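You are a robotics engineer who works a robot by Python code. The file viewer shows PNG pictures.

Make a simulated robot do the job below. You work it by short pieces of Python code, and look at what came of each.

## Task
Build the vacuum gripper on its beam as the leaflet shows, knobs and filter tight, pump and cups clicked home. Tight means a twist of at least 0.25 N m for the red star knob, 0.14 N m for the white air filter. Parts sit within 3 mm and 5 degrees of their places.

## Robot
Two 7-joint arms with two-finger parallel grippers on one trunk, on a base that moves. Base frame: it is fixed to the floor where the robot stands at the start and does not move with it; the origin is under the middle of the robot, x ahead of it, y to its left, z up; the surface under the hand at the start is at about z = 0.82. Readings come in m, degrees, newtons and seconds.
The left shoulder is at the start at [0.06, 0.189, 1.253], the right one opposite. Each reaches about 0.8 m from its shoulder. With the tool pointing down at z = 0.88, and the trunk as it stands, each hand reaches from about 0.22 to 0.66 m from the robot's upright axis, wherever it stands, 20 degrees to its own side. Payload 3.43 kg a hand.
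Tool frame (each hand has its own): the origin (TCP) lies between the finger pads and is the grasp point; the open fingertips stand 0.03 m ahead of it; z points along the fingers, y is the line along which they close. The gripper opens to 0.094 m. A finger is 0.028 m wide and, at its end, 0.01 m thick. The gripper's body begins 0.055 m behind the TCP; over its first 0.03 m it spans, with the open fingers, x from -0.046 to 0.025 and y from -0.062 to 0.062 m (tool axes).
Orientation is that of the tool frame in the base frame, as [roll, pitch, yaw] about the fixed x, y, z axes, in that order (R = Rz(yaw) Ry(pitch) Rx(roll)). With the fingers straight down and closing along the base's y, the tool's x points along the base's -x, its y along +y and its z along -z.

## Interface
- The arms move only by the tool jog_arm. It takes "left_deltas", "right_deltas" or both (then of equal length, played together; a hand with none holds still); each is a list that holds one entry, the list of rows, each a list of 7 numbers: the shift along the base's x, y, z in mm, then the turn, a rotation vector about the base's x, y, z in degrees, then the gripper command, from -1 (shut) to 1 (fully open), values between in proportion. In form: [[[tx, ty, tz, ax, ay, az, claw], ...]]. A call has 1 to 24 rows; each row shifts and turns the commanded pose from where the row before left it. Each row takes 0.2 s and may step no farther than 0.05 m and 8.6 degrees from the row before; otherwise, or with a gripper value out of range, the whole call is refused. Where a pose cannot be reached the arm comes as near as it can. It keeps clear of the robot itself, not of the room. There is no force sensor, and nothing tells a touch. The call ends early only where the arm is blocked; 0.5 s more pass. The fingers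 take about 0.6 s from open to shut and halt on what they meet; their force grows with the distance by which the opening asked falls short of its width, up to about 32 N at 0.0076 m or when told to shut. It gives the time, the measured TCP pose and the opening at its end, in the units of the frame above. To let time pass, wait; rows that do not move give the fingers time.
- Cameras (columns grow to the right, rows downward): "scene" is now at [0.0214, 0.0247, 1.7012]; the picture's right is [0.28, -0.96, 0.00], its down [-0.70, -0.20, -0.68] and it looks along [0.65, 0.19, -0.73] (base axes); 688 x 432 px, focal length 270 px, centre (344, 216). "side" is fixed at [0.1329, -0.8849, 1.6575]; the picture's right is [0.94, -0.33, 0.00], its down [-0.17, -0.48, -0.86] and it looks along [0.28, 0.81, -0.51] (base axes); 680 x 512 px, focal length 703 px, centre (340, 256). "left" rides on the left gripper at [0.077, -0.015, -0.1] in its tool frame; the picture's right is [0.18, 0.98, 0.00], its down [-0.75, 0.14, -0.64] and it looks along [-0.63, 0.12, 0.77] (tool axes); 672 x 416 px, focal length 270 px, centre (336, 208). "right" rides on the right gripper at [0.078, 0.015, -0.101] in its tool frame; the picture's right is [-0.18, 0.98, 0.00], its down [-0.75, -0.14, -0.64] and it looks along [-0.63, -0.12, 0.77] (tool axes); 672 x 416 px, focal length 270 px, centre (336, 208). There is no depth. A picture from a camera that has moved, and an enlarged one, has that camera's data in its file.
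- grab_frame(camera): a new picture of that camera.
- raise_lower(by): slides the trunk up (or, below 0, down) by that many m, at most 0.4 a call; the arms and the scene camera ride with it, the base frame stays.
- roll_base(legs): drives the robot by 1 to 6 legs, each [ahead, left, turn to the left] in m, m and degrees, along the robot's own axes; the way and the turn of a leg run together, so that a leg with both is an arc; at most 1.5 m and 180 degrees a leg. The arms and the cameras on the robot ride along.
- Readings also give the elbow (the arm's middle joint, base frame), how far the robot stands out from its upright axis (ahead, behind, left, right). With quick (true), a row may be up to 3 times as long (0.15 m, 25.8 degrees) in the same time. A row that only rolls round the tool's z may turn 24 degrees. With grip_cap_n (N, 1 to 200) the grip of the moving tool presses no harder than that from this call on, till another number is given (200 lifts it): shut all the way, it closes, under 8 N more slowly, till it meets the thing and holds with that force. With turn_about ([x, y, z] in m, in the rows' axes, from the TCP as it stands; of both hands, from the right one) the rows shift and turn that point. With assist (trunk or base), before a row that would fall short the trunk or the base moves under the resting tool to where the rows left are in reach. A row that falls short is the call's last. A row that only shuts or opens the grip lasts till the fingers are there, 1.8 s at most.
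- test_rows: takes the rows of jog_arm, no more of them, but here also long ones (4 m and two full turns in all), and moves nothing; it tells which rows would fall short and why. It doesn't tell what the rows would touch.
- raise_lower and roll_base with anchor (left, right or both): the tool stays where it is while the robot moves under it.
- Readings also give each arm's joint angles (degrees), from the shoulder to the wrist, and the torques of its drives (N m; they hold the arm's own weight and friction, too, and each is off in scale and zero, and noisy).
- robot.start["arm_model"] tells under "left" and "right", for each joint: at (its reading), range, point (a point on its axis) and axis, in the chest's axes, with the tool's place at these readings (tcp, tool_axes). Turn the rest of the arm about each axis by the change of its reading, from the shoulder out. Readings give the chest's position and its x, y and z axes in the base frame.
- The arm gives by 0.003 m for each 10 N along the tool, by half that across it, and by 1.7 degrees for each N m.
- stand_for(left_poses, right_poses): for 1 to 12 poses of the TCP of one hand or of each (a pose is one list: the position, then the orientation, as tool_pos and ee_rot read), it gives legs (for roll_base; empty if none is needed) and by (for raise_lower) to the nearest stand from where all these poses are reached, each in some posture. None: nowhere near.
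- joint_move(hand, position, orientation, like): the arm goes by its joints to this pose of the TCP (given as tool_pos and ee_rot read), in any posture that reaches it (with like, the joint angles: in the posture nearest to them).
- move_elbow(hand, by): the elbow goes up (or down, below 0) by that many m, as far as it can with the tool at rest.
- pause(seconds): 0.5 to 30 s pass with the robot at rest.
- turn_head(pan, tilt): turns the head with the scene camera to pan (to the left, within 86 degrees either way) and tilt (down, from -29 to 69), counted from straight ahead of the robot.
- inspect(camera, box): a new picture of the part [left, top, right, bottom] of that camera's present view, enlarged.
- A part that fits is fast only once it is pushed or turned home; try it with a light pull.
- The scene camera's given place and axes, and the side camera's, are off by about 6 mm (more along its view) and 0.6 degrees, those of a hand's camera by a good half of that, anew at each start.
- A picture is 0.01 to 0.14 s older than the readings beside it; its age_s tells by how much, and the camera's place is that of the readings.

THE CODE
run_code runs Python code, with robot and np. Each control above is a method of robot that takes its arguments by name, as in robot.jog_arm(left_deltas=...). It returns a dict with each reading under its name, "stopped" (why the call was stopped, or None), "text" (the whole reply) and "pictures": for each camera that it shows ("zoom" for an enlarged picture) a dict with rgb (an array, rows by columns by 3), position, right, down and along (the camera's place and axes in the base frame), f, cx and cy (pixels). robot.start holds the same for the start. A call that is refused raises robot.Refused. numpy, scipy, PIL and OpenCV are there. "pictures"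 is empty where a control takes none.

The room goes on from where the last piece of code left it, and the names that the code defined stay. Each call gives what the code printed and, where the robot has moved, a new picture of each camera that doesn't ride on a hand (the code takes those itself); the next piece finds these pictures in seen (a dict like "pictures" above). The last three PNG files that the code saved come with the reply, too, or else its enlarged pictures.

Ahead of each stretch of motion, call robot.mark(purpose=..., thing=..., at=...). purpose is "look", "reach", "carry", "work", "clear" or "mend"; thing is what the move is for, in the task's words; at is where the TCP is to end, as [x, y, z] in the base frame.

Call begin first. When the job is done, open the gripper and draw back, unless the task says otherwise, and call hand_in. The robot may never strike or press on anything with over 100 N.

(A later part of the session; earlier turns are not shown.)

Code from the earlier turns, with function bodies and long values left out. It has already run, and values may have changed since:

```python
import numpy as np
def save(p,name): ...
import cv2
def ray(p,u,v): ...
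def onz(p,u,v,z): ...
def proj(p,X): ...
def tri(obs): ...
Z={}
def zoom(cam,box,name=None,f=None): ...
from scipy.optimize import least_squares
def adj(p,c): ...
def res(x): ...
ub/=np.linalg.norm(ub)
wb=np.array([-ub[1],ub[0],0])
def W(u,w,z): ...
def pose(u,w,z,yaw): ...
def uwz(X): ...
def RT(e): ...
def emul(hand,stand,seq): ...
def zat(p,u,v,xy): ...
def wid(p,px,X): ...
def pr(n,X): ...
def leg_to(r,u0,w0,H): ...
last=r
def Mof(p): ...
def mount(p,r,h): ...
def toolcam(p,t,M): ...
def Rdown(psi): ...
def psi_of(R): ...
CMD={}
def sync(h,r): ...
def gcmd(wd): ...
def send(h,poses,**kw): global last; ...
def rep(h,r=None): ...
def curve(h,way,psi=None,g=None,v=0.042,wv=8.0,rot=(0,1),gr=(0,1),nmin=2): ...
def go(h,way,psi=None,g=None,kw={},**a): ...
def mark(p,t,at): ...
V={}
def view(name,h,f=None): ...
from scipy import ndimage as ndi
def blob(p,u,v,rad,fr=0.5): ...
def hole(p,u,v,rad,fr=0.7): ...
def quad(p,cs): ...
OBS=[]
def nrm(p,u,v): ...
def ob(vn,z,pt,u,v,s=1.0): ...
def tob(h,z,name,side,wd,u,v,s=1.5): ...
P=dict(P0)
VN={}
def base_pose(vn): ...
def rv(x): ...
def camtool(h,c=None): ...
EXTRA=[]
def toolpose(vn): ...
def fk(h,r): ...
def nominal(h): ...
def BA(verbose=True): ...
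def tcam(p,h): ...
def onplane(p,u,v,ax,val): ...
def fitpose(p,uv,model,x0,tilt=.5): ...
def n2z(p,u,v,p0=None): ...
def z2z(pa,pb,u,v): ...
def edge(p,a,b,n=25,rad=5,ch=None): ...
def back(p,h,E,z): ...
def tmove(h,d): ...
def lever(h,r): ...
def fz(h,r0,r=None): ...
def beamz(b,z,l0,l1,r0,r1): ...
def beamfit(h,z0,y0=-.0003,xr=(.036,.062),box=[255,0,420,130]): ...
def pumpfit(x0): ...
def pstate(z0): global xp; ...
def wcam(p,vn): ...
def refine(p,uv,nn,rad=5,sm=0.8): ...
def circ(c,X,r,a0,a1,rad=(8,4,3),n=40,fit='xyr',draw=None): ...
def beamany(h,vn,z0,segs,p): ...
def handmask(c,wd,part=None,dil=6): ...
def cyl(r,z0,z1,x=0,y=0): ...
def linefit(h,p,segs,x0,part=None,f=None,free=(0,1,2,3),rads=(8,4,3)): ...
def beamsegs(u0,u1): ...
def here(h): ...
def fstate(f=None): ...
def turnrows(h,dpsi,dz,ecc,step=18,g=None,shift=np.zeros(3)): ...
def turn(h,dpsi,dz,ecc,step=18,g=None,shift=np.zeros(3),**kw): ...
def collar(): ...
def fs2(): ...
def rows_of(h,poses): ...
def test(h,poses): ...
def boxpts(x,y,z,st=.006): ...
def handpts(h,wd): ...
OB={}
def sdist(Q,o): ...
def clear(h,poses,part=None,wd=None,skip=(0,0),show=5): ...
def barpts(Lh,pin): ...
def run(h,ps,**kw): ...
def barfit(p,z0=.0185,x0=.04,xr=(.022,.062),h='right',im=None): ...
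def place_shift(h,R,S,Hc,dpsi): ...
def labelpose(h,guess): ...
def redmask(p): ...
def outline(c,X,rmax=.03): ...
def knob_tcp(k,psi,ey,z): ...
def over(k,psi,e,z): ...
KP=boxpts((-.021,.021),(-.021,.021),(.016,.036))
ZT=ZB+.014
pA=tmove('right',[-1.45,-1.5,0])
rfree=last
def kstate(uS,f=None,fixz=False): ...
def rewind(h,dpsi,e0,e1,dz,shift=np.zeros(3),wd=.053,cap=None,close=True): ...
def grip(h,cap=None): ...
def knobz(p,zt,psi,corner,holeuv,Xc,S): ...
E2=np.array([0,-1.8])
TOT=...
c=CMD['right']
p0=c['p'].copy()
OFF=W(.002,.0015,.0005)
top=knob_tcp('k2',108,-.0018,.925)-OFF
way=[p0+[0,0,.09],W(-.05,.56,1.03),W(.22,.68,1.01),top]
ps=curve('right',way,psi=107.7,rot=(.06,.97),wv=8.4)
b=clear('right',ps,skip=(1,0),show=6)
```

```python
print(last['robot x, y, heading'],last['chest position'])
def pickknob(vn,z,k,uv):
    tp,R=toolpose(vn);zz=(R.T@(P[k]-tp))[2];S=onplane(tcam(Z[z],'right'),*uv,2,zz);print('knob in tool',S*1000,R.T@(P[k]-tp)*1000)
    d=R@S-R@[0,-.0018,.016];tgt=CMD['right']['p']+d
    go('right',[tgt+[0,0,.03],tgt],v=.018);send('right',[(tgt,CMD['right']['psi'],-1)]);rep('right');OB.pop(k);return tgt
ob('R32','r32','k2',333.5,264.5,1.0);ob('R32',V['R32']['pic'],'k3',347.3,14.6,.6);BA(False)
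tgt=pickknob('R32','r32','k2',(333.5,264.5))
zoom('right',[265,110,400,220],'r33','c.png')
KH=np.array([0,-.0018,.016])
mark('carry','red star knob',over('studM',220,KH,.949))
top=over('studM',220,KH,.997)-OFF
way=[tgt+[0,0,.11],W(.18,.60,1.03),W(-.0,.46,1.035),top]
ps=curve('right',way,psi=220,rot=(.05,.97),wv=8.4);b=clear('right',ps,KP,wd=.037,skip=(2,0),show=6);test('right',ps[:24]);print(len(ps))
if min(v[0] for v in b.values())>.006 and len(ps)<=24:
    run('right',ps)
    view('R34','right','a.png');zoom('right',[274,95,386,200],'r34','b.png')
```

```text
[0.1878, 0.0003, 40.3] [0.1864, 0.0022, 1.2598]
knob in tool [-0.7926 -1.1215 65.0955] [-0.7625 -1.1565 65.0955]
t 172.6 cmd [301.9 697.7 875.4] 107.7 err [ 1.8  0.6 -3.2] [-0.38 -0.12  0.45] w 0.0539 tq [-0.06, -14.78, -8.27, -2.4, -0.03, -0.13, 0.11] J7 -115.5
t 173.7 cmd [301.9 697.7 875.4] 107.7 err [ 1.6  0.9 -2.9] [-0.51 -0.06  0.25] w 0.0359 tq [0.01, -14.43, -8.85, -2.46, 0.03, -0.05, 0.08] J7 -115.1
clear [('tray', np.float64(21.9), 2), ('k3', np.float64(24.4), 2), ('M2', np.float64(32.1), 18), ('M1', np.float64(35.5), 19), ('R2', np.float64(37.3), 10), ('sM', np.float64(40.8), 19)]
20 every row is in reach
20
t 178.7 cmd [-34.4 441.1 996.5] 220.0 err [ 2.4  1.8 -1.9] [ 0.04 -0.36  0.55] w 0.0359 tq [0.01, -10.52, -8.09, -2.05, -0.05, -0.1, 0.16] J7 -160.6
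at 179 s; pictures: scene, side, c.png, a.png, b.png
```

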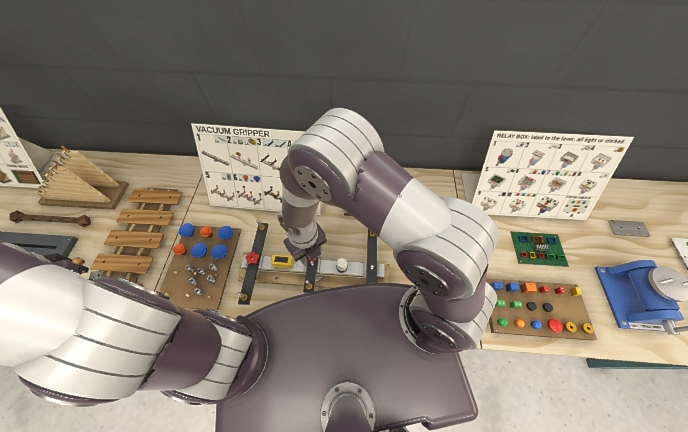

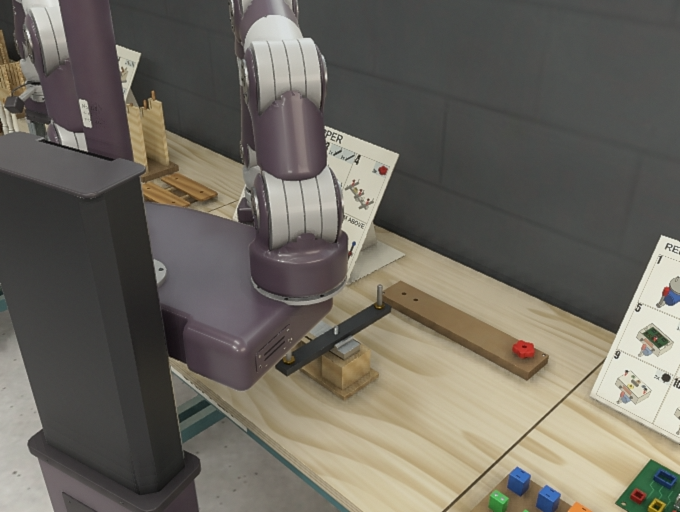

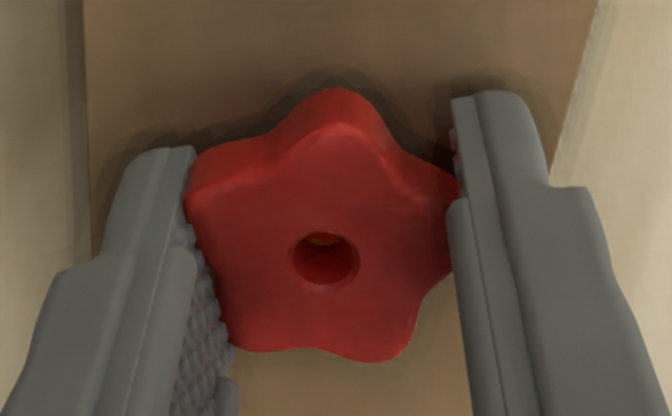

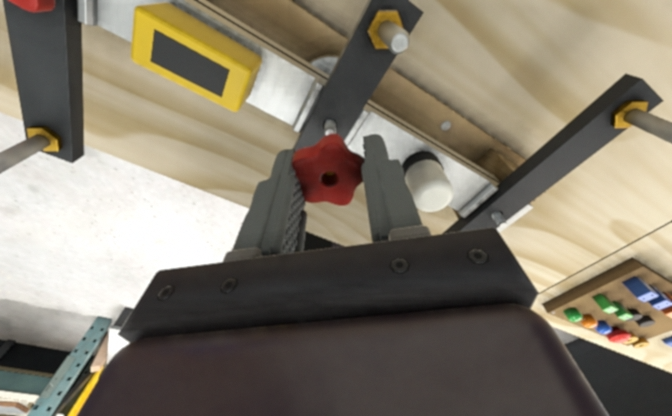

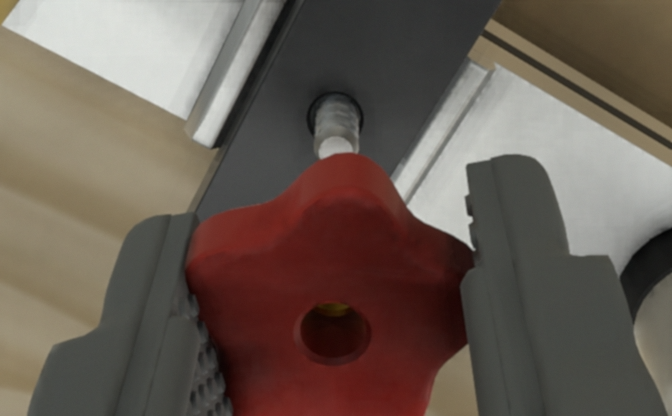

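```python
def addlabel(vn,h,corners=None):
    X=np.array([P[k] for k in('mln','mlf','mrf','mrn')]);c0=wcam(V[vn]['pic'],vn);uv=proj(c0,X) if corners is None else np.array(corners,float)
    lo=uv.min(0)-14;hi=uv.max(0)+14;p=zoom(h,[max(0,lo[0]),max(0,lo[1]),min(672,hi[0]),min(416,hi[1])]);uv=np.array([n2z(p,*q) for q in uv])
    g=p['rgb'].astype(float);m=(g[...,0]<g[...,2]+25)&(g.mean(2)<95);lab,n=ndi.label(ndi.binary_opening(m,iterations=2));ce=uv.mean(0).astype(int);m=lab==lab[ce[1],ce[0]]
    hull=cv2.convexHull(np.argwhere(m)[:,::-1].astype(np.int32));ap=cv2.approxPolyDP(hull,12,True)[:,0].astype(float)+.5
    if len(ap)==4: uv=ap[[np.argmin(np.linalg.norm(ap-ap.mean(0)-(q-uv.mean(0)),axis=1)) for q in uv]]
    for i in range(3): uv=quad(p,uv)
    for k,q in zip(('mln','mlf','mrf','mrn'),uv): ob(vn,p,k,*q,.7)
    return len(ap),np.round(uv,1).tolist()
print(addlabel('R34','right'))
ob('R34','r34','studM',335.5,152,1.5)
BA();tp,R=toolpose('R34');pr('tp',tp);print(uwz(R[:,2]))
c=tcam(Z['r34'],'right');S=R.T@(P['studM']-tp);print('stud',S*1000,onplane(c,335.5,152,2,S[2])*1000,'ring',onplane(c,335.5,119,2,S[2]+.0136)*1000)
KH=onplane(c,332.5,334,2,.016);print('knob',KH*1000)
```

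```text
(4, [[169.7, 204.4], [186.4, 62.0], [511.8, 238.9], [476.7, 359.7]])
right [ 0.75  1.54 -2.4 ] [-0.1   0.13  0.03] +- [0.37 0.24 0.83] [0.06 0.09 0.06]
left [ 6.71  0.79 -5.25] [ 0.35 -0.14  0.35] +- [1.59 1.34 1.93] [0.16 0.2  0.11]
rms 0.42 big [] tool max 2.1 ex 0.7
{'D0': [0.0, 0.2, -0.0], 'L0': [-0.4, -0.4, -0.3], 'L1': [0.0, 0.2, 0.8], 'R0': [-0.5, 0.8, 1.2], 'R1': [0.5, 0.1, -0.4], 'R10': [0.1, 0.6, 0.5], 'R12': [0.1, -0.3, -0.2], 'R15': [-0.3, 0.4, 0.3], 'R16': [0.5, -0.5, 0.4], 'R18': [-0.0, 0.1, -0.3], 'R19': [-0.3, 0.2, 0.1], 'R2': [0.2, -0.2, -1.0], 'R21': [0.6, -0.4, -0.4], 'R3': [-0.2, -0.2, -0.0], 'R32': [0.0, 0.5, -0.2], 'R34': [-0.2, -0.0, 0.4], 'R4': [0.3, -0.4, -0.3], 'R6': [-0.3, -0.6, 0.4], 'R8': [-0.3, 0.1, -1.1], 'S0': [-0.1, -0.3, 0.1], 'S1': [-0.0, 0.1, -0.0]}
tp [-33.  443.8 995.5]
[ 0.0054  0.0022 -1.    ]
stud [-1.1374 -2.6178 75.2526] [-1.0479 -2.8058 75.2526] ring [-0.6624 -2.9581 88.8526]
knob [-0.0613 -2.0095 16.    ]
at 179 s; pictures: 344_zoom.png
```

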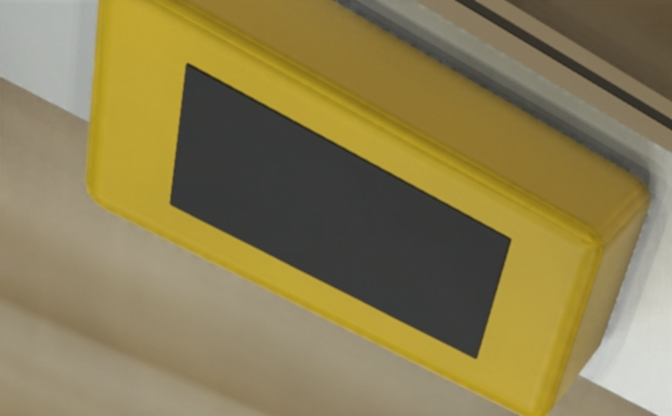

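```python
def seatknob(R,tp,S,KH,k):
    global rfree,pA
    mark('work','red star knob',over(k,CMD['right']['psi'],KH,ZT+.036))
    d=R@S-R@np.r_[KH[:2],.036];d[2]=0;pA=CMD['right']['p']+d;h=tp[2]-.9477
    go('right',[pA-[0,0,.012],pA-[0,0,h-.012]],v=.013);rfree=last
    go('right',[pA-[0,0,h+.0016]],v=.0045);print(fz('right',rfree),'tool z',last['right_tool_pos'][2])
seatknob(R,tp,np.array([-.00105,-.0028,.07525]),np.array([-.00005,-.0019]),'studM')
zoom('right',[265,110,400,220],'r35','a.png');view('R35','right','b.png');print(last['right_joint angles'],[l for l in last['text'].split('\n') if 'allow' in l])
```

```text
t 179.9 cmd [-34.3 439.8 960.7] 220.0 err [ 1.3  3.1 -2.4] [ 0.32 -0.38  0.35] w 0.0359 tq [0.09, -11.32, -7.78, -1.89, -0.06, -0.15, 0.14] J7 -160.1
t 181.2 cmd [-34.3 439.8 947.1] 220.0 err [1.7 1.7 1.8] [ 0.27 -0.16  0.45] w 0.0359 tq [1.09, -10.47, -7.02, -1.12, 0.03, -0.16, 0.07] J7 -160.2
[2.6 3.1 9.2] tool z 0.9489
[-44.4, 31.0, 38.4, 100.0, -1.4, 10.6, -160.2] ["right joints allow a turn about the tool's z of: [330.0, -10.0]"]
at 181 s; pictures: scene, side, a.png, b.png
```

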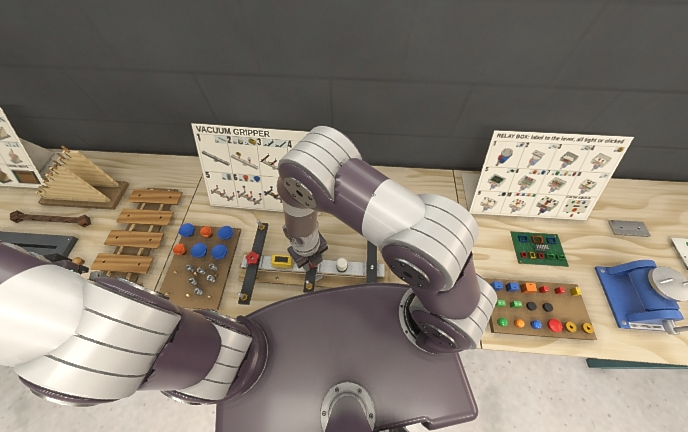

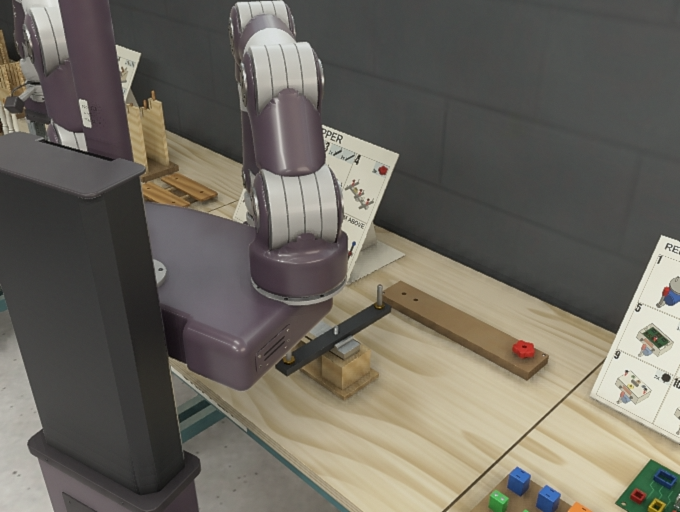

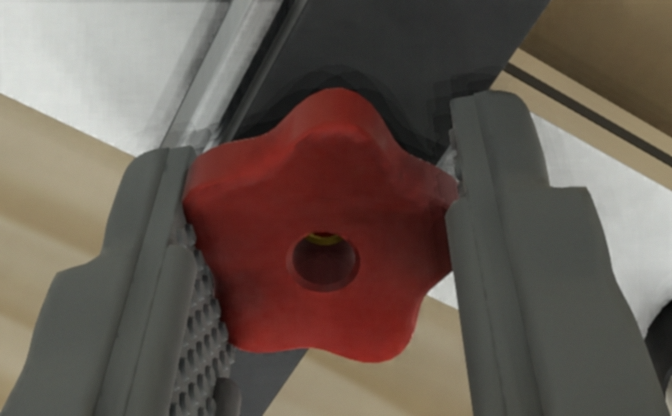

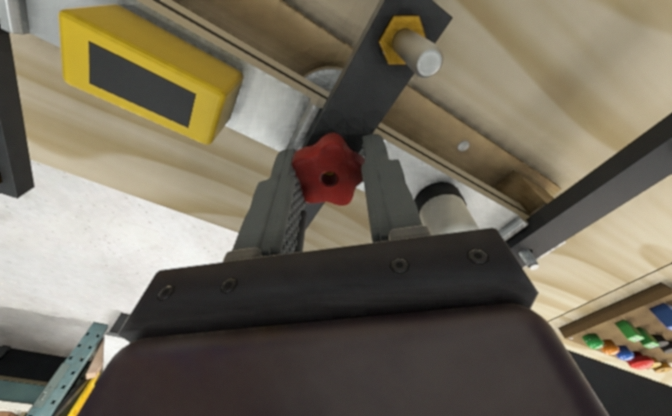

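```python
def labelpnp(h='right'):
    vn='tmp';view(vn,h);VN.pop(vn,None);n0=len(OBS);addlabel(vn,h);o=OBS[n0:];del OBS[n0:];t0,R0=base_pose(vn);V.pop(vn);t,M=camtool(h)
    def f(x):
        R=rv(x[3:])@R0;r=[]
        for _,k,xy,s in o: a=(R@M).T@(P[k]-x[:3]-R@t);r.append((a[:2]/a[2]-xy)/s*1.5)
        return np.r_[np.ravel(r),np.degrees(x[3:])/.06,(x[:3]-t0)/.002]
    s=least_squares(f,np.r_[t0,0,0,0],x_scale=.001);return s.x[:3],rv(s.x[3:])@R0,round(np.abs(s.fun).max(),1)
def knobrel(k,uv,p):
    t,R,e=labelpnp();s=R.T@(P[k]-t);q=onplane(tcam(p,'right'),*uv,0,s[0]);print('tool',np.round(uwz(t)*1000,1),e,'stud in tool',np.round(s[:2]*1000,2),'knob y,z',np.round(q[1:]*1000,2),'top',round((t[2]-q[2])*1000,2));return t,s
knobrel('studM',(323.5,261.5),Z['r35'])
E2=np.array([0,-1.85]);E1=np.array([0,1.85]);TOT=0
turn('right',-324,0,E2,step=23);TOT+=324
rewind('right',324,E2,E1,.0008,close=False);zoom('right',[265,110,400,220],'r36','a.png');print(last['right_joint angles'],[l for l in last['text'].split('\n') if 'allow' in l])
```

```text
tool [-32.5 442.2 946.7] 0.6 stud in tool [ 0.25 -1.67] knob y,z [-1.89 15.64] top 931.09
t 184.7 cmd [-35.2 440.4 947.1] -104.0 err [ 2.2  2.  -1.3] [ 0.24 -0.27  0.55] w 0.0359 tq [-0.43, -11.23, -7.87, -1.77, 0.07, -0.03, 0.1] J7 164.3
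t 188.8 cmd [-37.1 437.4 947.9] 220.0 err [ 0.7  2.4 -1. ] [-0.16 -0.27  0.65] w 0.0532 tq [-0.2, -10.5, -7.75, -1.96, 0.07, -0.04, 0.04] J7 -161.2
[-44.8, 31.3, 38.1, 99.7, 0.0, 11.1, -161.2] ["right joints allow a turn about the tool's z of: [330.0, -10.0]"]
at 189 s; pictures: scene, side, a.png
```

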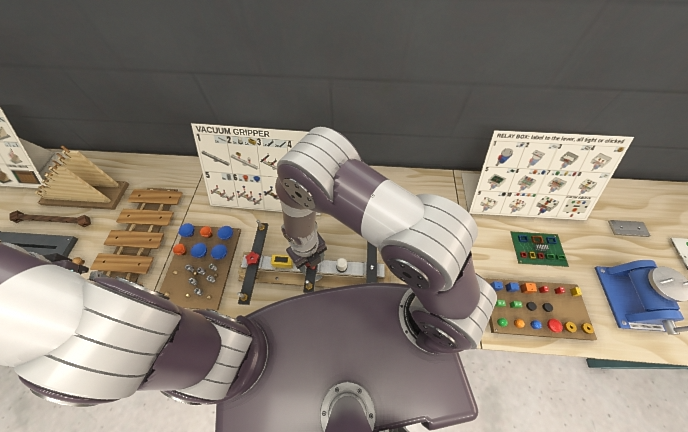

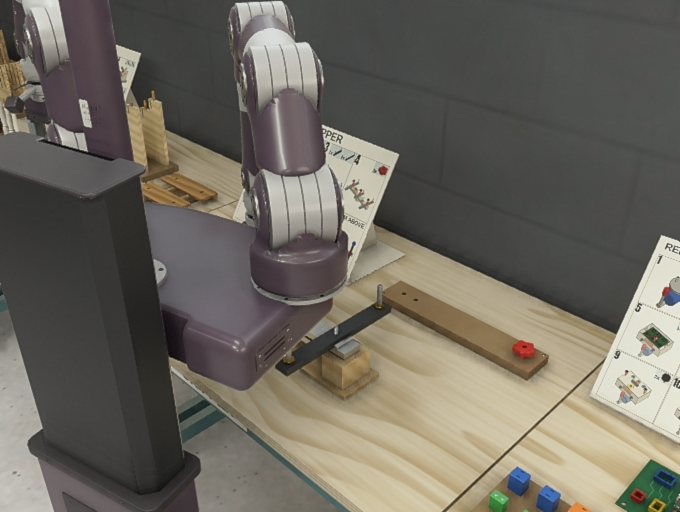

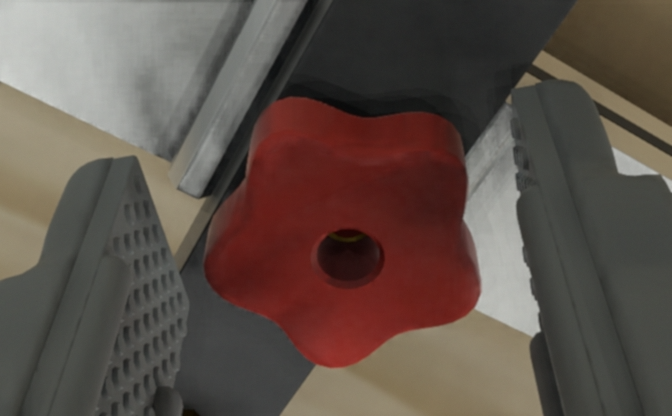

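```python
t_,s_=knobrel('studM',(347,258),Z['r36'])
def stroke(e,cap=None,a=324):
    global TOT
    grip('right',cap);turn('right',-a,-.00125*a/360,e,step=23);TOT+=a;return last['right_joint torques'][6]<.22 and not last['stopped']
ok=stroke(E1)
if ok: rewind('right',324,E1,E2,0,close=False);ok=stroke(E2)
if ok: rewind('right',324,E2,E1,0,close=False);zoom('right',[265,110,400,220],'r37','a.png')
print(TOT)
```

```text
tool [-35.4 440.8 946.7] 0.7 stud in tool [-0.44  1.59] knob y,z [ 1.31 16.65] top 930.02
t 189.7 cmd [-37.1 437.4 947.9] 220.0 err [ 0.7  2.1 -1.5] [-0.11 -0.49  0.25] w 0.0361 tq [-0.34, -11.13, -7.73, -1.54, -0.07, 0.11, 0.12] J7 -160.6
t 193.1 cmd [-36.1 436.8 946.8] -104.0 err [ 1.9  3.3 -1.4] [ 0.24 -0.27  0.15] w 0.0361 tq [-0.14, -10.16, -6.69, -1.16, 0.09, 0.1, 0.08] J7 164.4
t 197.7 cmd [-34.3 439.8 946.8] 220.0 err [ 1.8  0.6 -1.2] [ 0.05 -0.22  0.65] w 0.0527 tq [-0.37, -10.32, -7.76, -2.22, 0.05, 0.0, 0.12] J7 -160.7
t 198.6 cmd [-34.3 439.8 946.8] 220.0 err [ 3.   2.3 -1.7] [ 0.04 -0.36  0.65] w 0.0358 tq [-0.29, -11.05, -7.73, -1.78, 0.02, 0.0, 0.1] J7 -160.5
t 202.1 cmd [-35.2 440.4 945.7] -104.0 err [ 1.9  1.9 -2.9] [ 0.22 -0.36  0.45] w 0.0358 tq [-0.49, -10.63, -7.77, -1.93, -0.02, 0.07, 0.12] J7 164.2
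t 206.1 cmd [-37.1 437.4 945.7] 220.0 err [ 1.1  1.3 -1.9] [ 0.13 -0.15  0.65] w 0.0528 tq [0.36, -11.08, -7.85, -1.34, -0.03, -0.15, 0.14] J7 -160.1
972
at 206 s; pictures: scene, side, a.png
```

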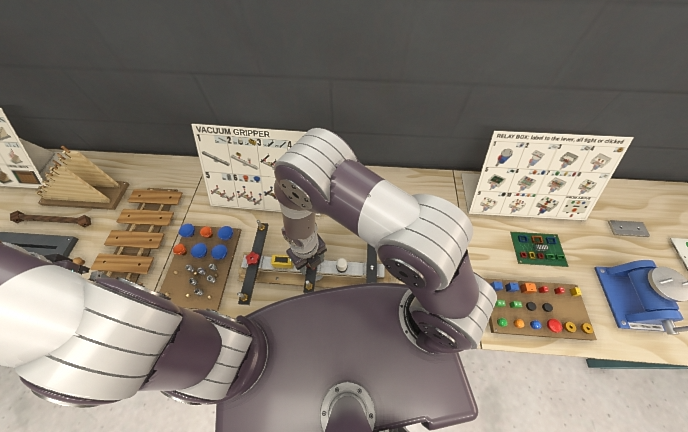

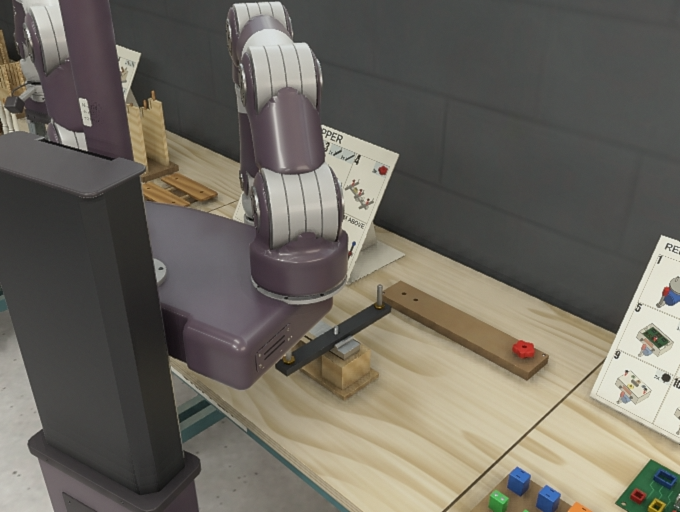

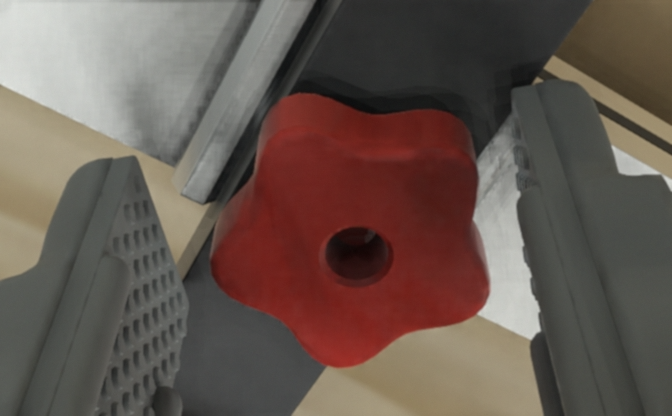

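```python
t_,s_=knobrel('studM',(356,256.5),Z['r37'])
def finish(e,first=128,lim=.47):
    global TOT
    turn('right',-first,-.00125*first/360,e,step=21);TOT+=first
    n=0
    while last['right_joint torques'][6]<lim and last['right_joint angles'][6]<158 and n<14:
        t=last['right_joint torques'][6]-.1;a=16 if t<.1 else float(np.clip((.43-t)/.0145,4,16))
        turn('right',-a,0,e,step=17);TOT+=a;n+=1
    print('total',TOT)
ok=stroke(E1,cap=20)
if ok: rewind('right',252,E1,E2,0,cap=20);finish(E2)
zoom('right',[265,110,400,220],'r38','a.png')
```

```text
tool [-35.9 439.1 943.2] 0.8 stud in tool [0.36 2.96] knob y,z [ 2.73 15.45] top 927.77
t 207.0 cmd [-37.1 437.4 945.7] 220.0 err [ 1.5  2.  -0.6] [ 0.18 -0.37  0.35] w 0.0362 tq [-0.4, -9.93, -7.38, -1.57, 0.15, -0.03, 0.05] J7 -159.7
t 210.4 cmd [-36.1 436.8 944.6] -104.0 err [ 2.   2.3 -2.1] [ 0.24 -0.27  0.25] w 0.0362 tq [0.07, -10.32, -6.61, -0.79, 0.19, 0.03, 0.09] J7 164.6
t 214.0 cmd [-34.1 437.6 944.6] 148.0 err [ 0.2  2.6 -1.7] [-0.47 -0.18  0.35] w 0.0531 tq [-0.27, -10.58, -7.63, -1.65, 0.0, -0.01, 0.08] J7 -90.9
t 215.1 cmd [-34.1 437.6 944.6] 148.0 err [-0.1  2.2 -1.8] [-0.19 -0.12  0.45] w 0.0363 tq [0.35, -10.65, -7.25, -2.0, 0.04, -0.27, 0.06] J7 -90.5
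t 216.8 cmd [-37.4 438.  944.1] 20.0 err [ 1.4  3.7 -2.2] [0.06 0.13 0.35] w 0.0363 tq [0.43, -9.88, -5.72, -0.16, 0.17, 0.38, 0.09] J7 38.6
t 217.3 cmd [-37.5 438.5 944.1] 4.0 err [ 1.7  3.7 -2.3] [0.09 0.11 0.45] w 0.0363 tq [-0.72, -10.37, -6.66, -0.61, 0.26, 0.08, 0.25] J7 55.0
t 218.1 cmd [-37.5 439.  944.1] -12.0 err [ 1.   2.9 -1.9] [0.22 0.06 0.85] w 0.0363 tq [-0.32, -9.43, -6.74, -1.12, 0.45, 0.24, 0.45] J7 71.3
t 218.6 cmd [-37.4 439.2 944.1] -17.5 err [ 1.1  3.  -1.9] [ 0.29 -0.09  0.86] w 0.0364 tq [-0.48, -10.4, -7.25, -1.17, 0.65, 0.24, 0.49] J7 77.3
total 1461.5172413793102
at 219 s; pictures: scene, side, a.png
```

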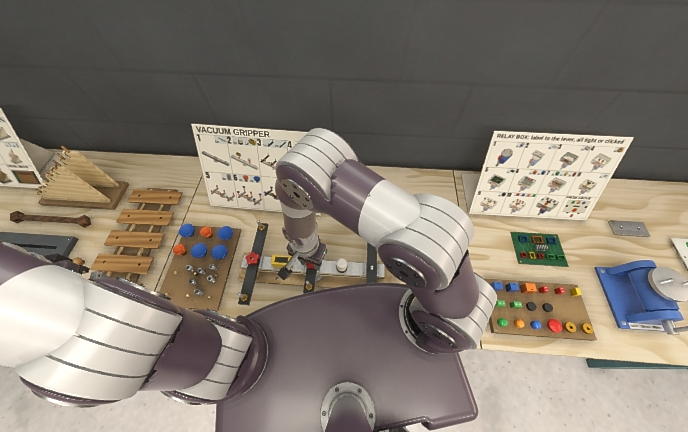

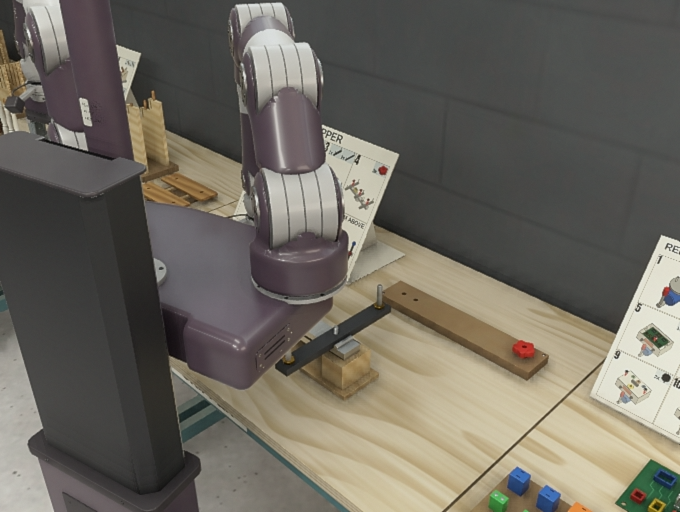

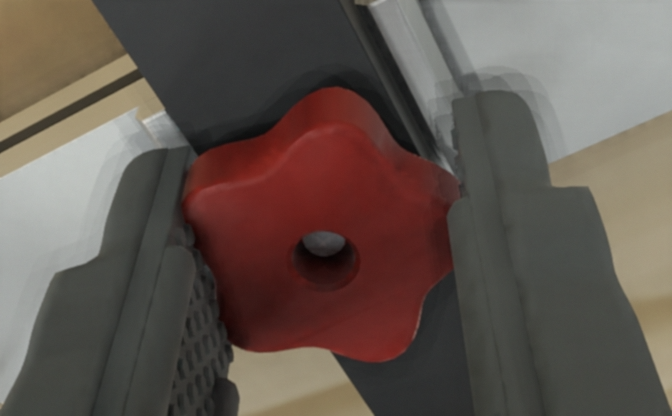

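```python
c=CMD['right'];p0=c['p'].copy();OFF=W(.0016,.0018,-.0017)
mark('clear','red star knob',p0+[0,0,.05])
send('right',[(p0.copy(),c['psi'],gcmd(.054))],grip_cap_n=200)
OB['kM']=('c',-.034,.441,.021,ZT,ZT+.02)
mark('reach','red star knob',knob_tcp('k3',108,-.0018,.8732))
top=knob_tcp('k3',108,-.0018,.925)-OFF
way=[p0+[0,0,.10],W(.1,.56,1.04),W(.33,.69,1.01),top]
ps=curve('right',way,psi=107.6,rot=(.05,.97),wv=8.5);b=clear('right',ps,skip=(1,0),show=8);print(len(ps))
if sorted(v[0] for v in b.values())[0]>.003 and len(ps)<=24 and b['relay'][0]>.015:
    run('right',ps)
    view('R39','right','a.png');zoom('right',[265,85,400,170],'r39','b.png')
```

```text
clear [('kM', np.float64(4.4), 1), ('barM', np.float64(13.0), 1), ('relay', np.float64(16.4), 21), ('pump', np.float64(18.5), 1), ('sM', np.float64(21.4), 1), ('beam', np.float64(26.0), 1), ('filt', np.float64(31.4), 1), ('k3', np.float64(37.9), 21)]
22
t 224.7 cmd [371.1 698.6 926.7] 107.6 err [ 1.7  3.  -3. ] [-0.19  0.25  0.45] w 0.0543 tq [-0.12, -14.7, -9.09, -2.97, 0.0, -0.11, 0.05] J7 -124.8
at 225 s; pictures: scene, side, a.png, b.png
```

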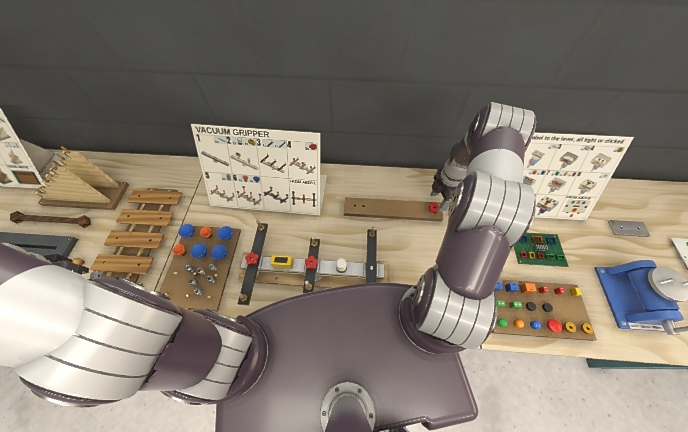

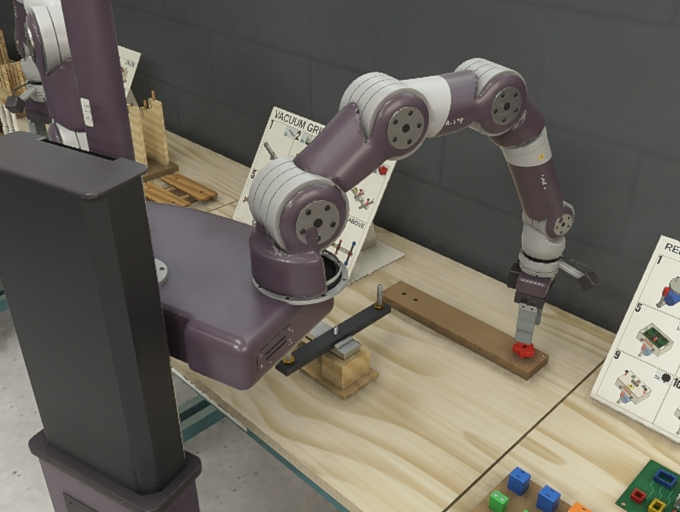

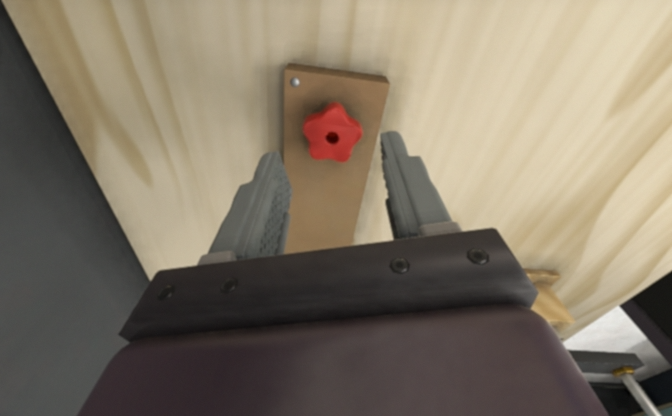

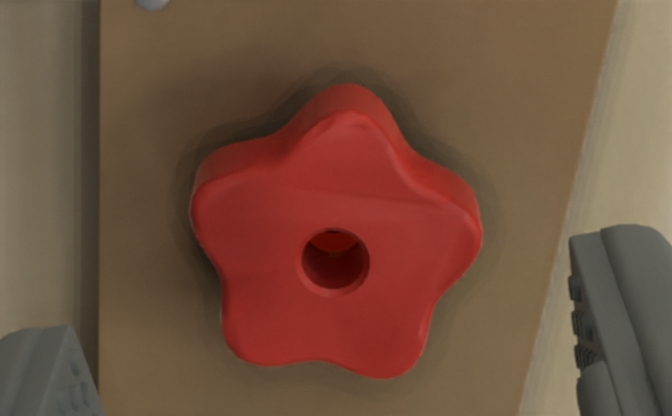

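```python
tgt=pickknob('R39','r39','k3',(336,262.5))
zoom('right',[265,110,400,220],'r40','c.png')
KH=np.array([0,-.0018,.016])
mark('carry','red star knob',over('studR',192,KH,.949))
top=over('studR',192,KH,.997)-OFF
way=[tgt+[0,0,.10],W(.27,.59,1.02),W(.165,.47,1.03),top]
ps=curve('right',way,psi=192,rot=(.08,.97),wv=8.4);b=clear('right',ps,KP,wd=.037,skip=(2,0),show=6);test('right',ps[:24]);print(len(ps))
if min(v[0] for v in b.values())>.006 and len(ps)<=24:
    run('right',ps)
    view('R41','right','a.png');zoom('right',[274,95,386,200],'r41','b.png');print(last['right_joint angles'],[l for l in last['text'].split('\n') if 'allow' in l])
```

```text
knob in tool [-1.0207 -0.8338 66.0954] [-0.4875 -0.5347 66.0954]
t 226.0 cmd [370.2 697.2 876.6] 107.6 err [ 1.4  2.8 -2. ] [-0.28  0.22  0.45] w 0.0543 tq [0.02, -14.65, -8.83, -3.26, -0.03, -0.16, 0.15] J7 -124.7
t 227.0 cmd [370.2 697.2 876.6] 107.6 err [ 1.2  2.6 -1.8] [-0.28  0.22  0.35] w 0.0359 tq [0.1, -15.02, -8.86, -2.91, 0.03, -0.08, 0.09] J7 -124.5
clear [('relay', np.float64(18.5), 2), ('tray', np.float64(25.8), 2), ('sR', np.float64(40.8), 15), ('table', np.float64(45.3), 2), ('R2', np.float64(47.5), 11), ('filt', np.float64(52.5), 15)]
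16 every row is in reach
16
t 230.8 cmd [146.1 440.1 998.7] 192.0 err [ 0.1  1.8 -2.8] [ 0.01 -0.51  0.05] w 0.0359 tq [0.44, -5.96, -6.69, -0.32, 0.12, -0.06, 0.04] J7 -139.8
[-16.6, 3.1, 53.6, 122.9, -21.2, 0.8, -139.8] ["right joints allow a turn about the tool's z of: [120.0, -150.0]"]
at 231 s; pictures: scene, side, c.png, a.png, b.png
```

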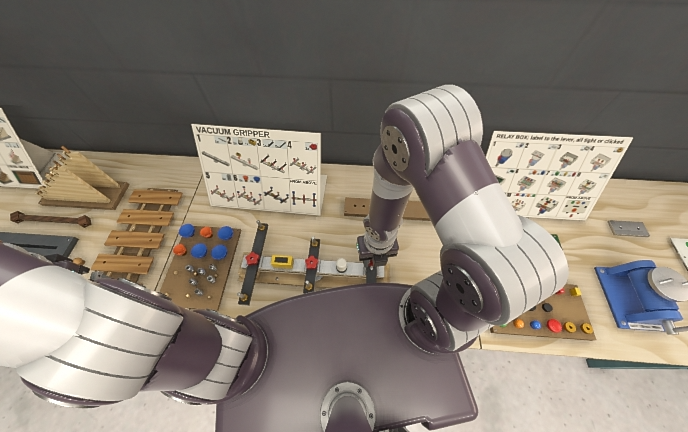

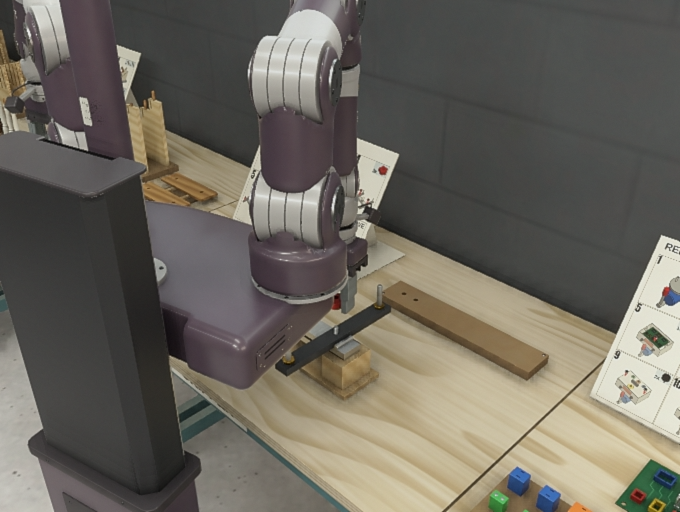

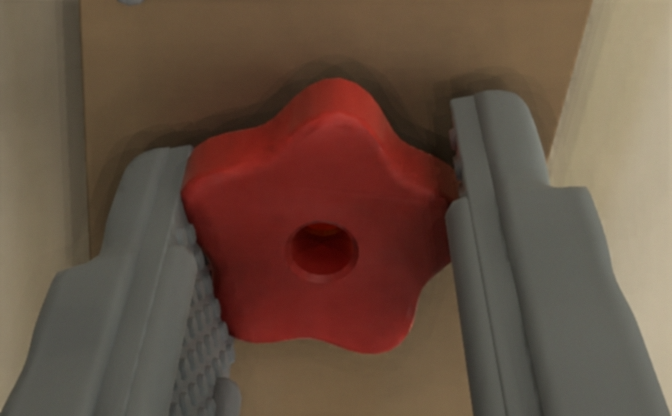

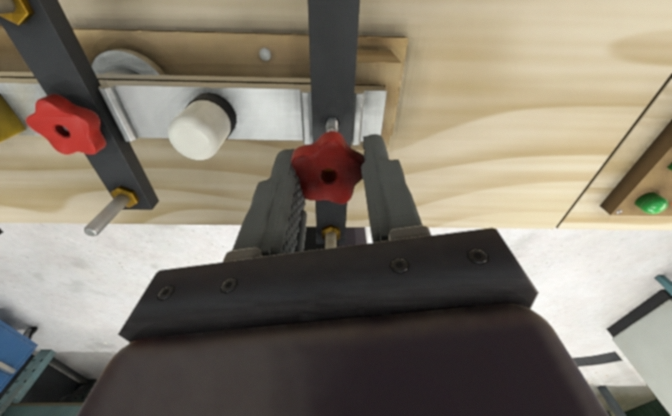

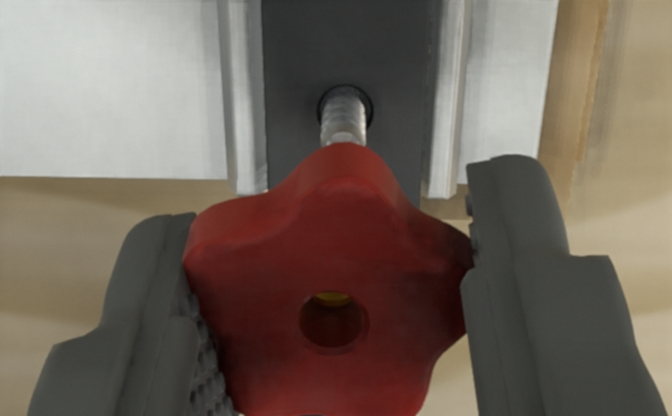

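```python
m=zoom('right',[10,85,122,165],'r41m','c.png')
ob('R41','r41','studR',343.5,147.5,1.5);ob('R41',V['R41']['pic'],'kMtop',63,131.7,.5)
P['kMtop']=P['studM']+[0,0,.0064]
for ax,val in((ub,0),(wb,0),(np.array([0,0,1.]),.0064)): EXTRA.append(lambda d,ax=ax,val=val:((d['kMtop']-d['studM'])@ax-val)/.0004)
BA(False);tp,R=toolpose('R41');pr('tp',tp);print(uwz(R[:,2]),uwz(VN['R41'][:3])*1000)
c=tcam(Z['r41'],'right');S=R.T@(P['studR']-tp);S=onplane(c,343.5,147.5,2,S[2]);print('stud',S*1000,'ring',onplane(c,345,110.5,2,S[2]+.0136)*1000)
KH=onplane(c,333.5,322,2,.0172);print('knob',KH*1000)
seatknob(R,tp-[0,0,.0012],S,KH,'studR')
zoom('right',[265,110,400,220],'r42','a.png');zoom('side',[285,300,399,412],'d42','b.png');print(last['right_joint angles'],[l for l in last['text'].split('\n') if 'allow' in l])
E2=np.array([KH[0]*1000,-1.85]);test('right',turnrows('right',-324,0,E2,23));test('right',turnrows('right',-450,0,E2,23))
```

```text
tp [146.3 442.7 996.1]
[ 0.0082 -0.0006 -1.    ] [0.2247 0.1979 0.1419]
stud [-0.8548 -1.3331 76.0957] ring [ 0.274  -0.9758 89.6957]
knob [ 1.0087 -1.6743 17.2   ]
t 232.6 cmd [147.2 438.3 963.5] 192.0 err [ 1.9  0.9 -2. ] [ 0.1  -0.49  0.05] w 0.0359 tq [0.03, -6.1, -6.72, -1.09, 0.01, 0.0, 0.13] J7 -138.2
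t 233.9 cmd [147.2 438.3 949.9] 192.0 err [ 0.1  1.5 -1.9] [-0.06 -0.22  0.15] w 0.0359 tq [0.91, -4.99, -5.8, 0.29, 0.02, 0.4, 0.07] J7 -137.8
[ 5.7  4.7 39.6] tool z 0.948
[-16.0, -1.0, 75.3, 105.6, -23.8, 0.2, -137.8] ["right joints allow a turn about the tool's z of: [130.0, -160.0]"]
15 right hand would fall short: row 7, 8, 9, 10, 11, 12, 13, 14 (row 7: the arm would meet the robot's body; short by 0.001 m and 18.0 degrees; another posture of the arm reaches the last pose; with assist the robot looks for a place from which the rows are in reach)
21 right hand would fall short: row 7, 8, 9, 10, 11, 12, 13, 14, 15 (row 7: the arm would meet the robot's body; short by 0.0 m and 14.0 degrees; another posture of the arm reaches the last pose; with assist the robot looks for a place from which the rows are in reach)
at 234 s; pictures: scene, side, c.png, a.png, b.png
```

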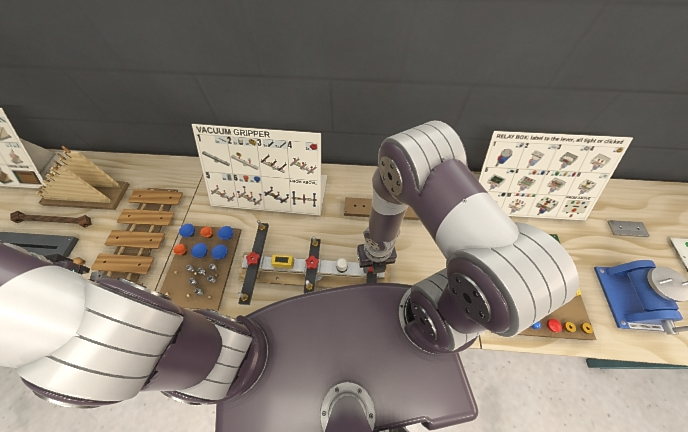

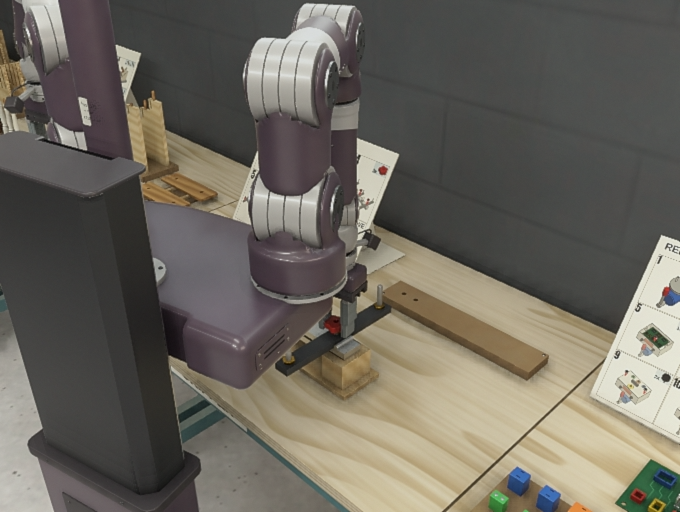

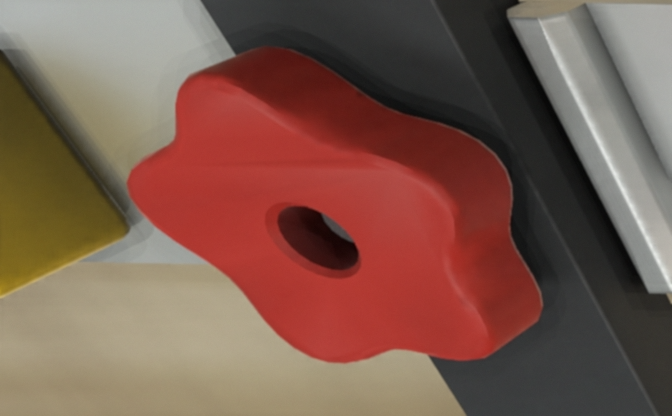

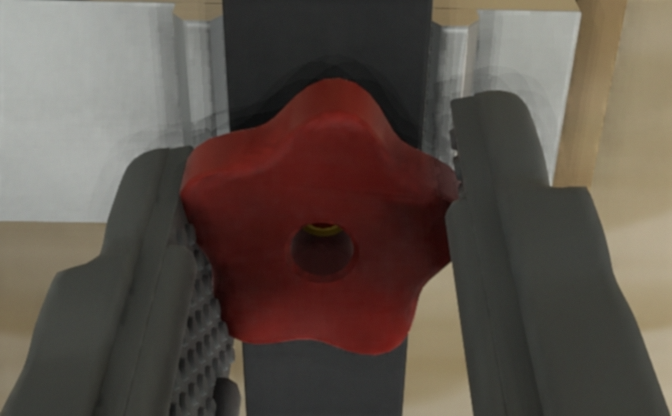

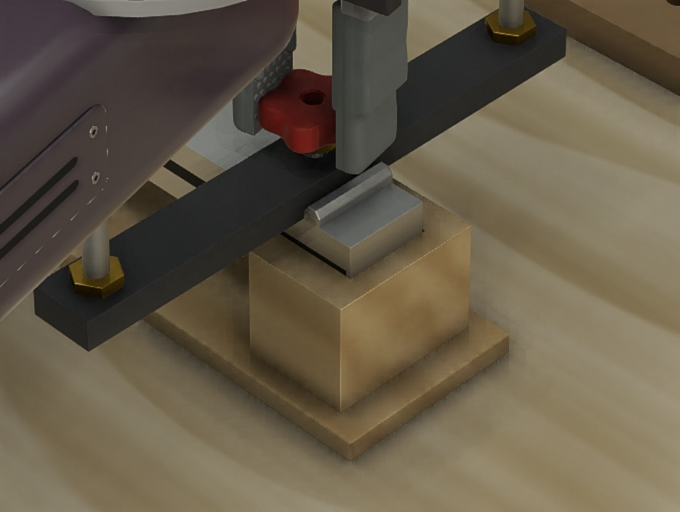

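```python
for seq in[(-120,288,-288),(-126,288,-288),(-108,252,-252),(-120,252,-252)]:
    c=CMD['right'];rows=[]
    for a in seq:
        n=int(np.ceil(abs(a)/36));rows+=[[0,0,0,0,0,a/n,-1]]*n
    print(seq,robot.test_rows(right_deltas=[rows])['text'])
cD=wcam(Z['d42'],'D0');print('knob top',zat(cD,314,98,P['studR']),'stud top',zat(wcam(Z['d2'],'D0'),313,120,P['studR']))
```

```text
(-120, 288, -288) right hand would fall short: row 12 (row 12: the arm would meet the robot's body; short by 0.0 m and 9.0 degrees; another posture of the arm reaches the last pose; with assist the robot looks for a place from which the rows are in reach)
(-126, 288, -288) every row is in reach
(-108, 252, -252) every row is in reach
(-120, 252, -252) every row is in reach
knob top 0.9313121614310796 stud top 0.9209247421011754
at 234 s; pictures: scene, side
```

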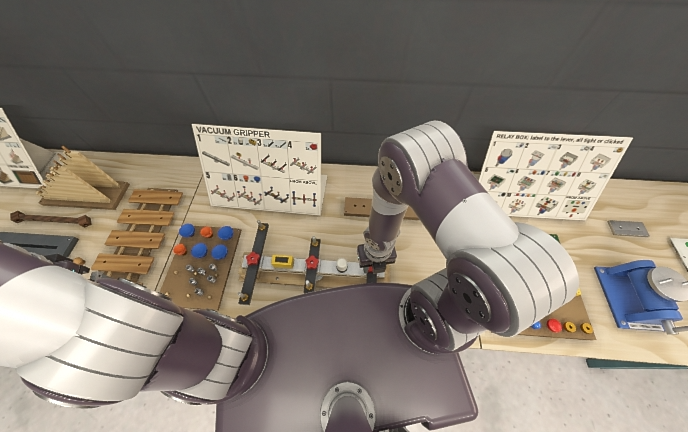

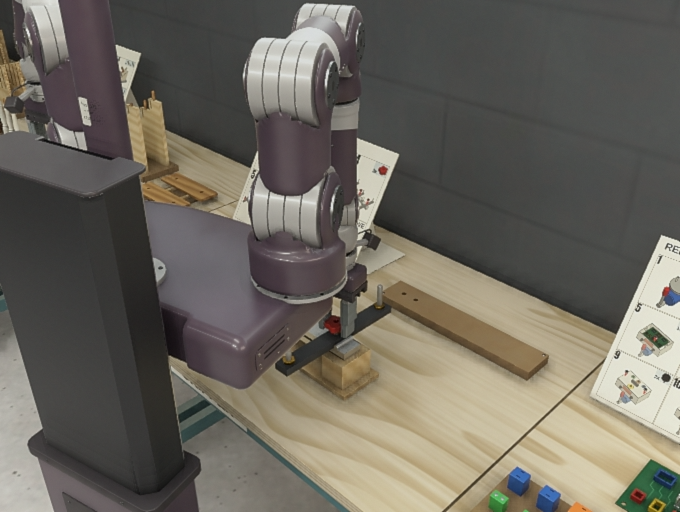

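```python
TOT=0
turn('right',-126,-.0003,E2,step=21);TOT+=126
E2n=np.array([0,-1.85])
if not last['stopped']:
    rewind('right',288,E2,E2n,0,close=False);print(last['right_joint angles'])
zoom('right',[265,110,400,220],'r43','a.png');zoom('side',[285,300,399,412],'d43','b.png')
```

```text
t 235.8 cmd [143.5 437.6 949.6] 66.0 err [ 0.9  2.3 -2.5] [-0.19  0.3   0.45] w 0.0359 tq [1.79, -6.57, -4.95, 1.32, 0.24, 0.55, 0.13] J7 -32.2
t 240.4 cmd [143.3 439.1 949.6] 354.0 err [ 0.5  2.7 -2.1] [0.01 0.1  0.25] w 0.0528 tq [0.47, -6.11, -7.0, -0.78, -0.05, -0.15, 0.08] J7 -173.6
[-16.5, -0.5, 74.8, 105.4, -149.7, -0.2, -173.6]
at 240 s; pictures: scene, side, a.png, b.png
```

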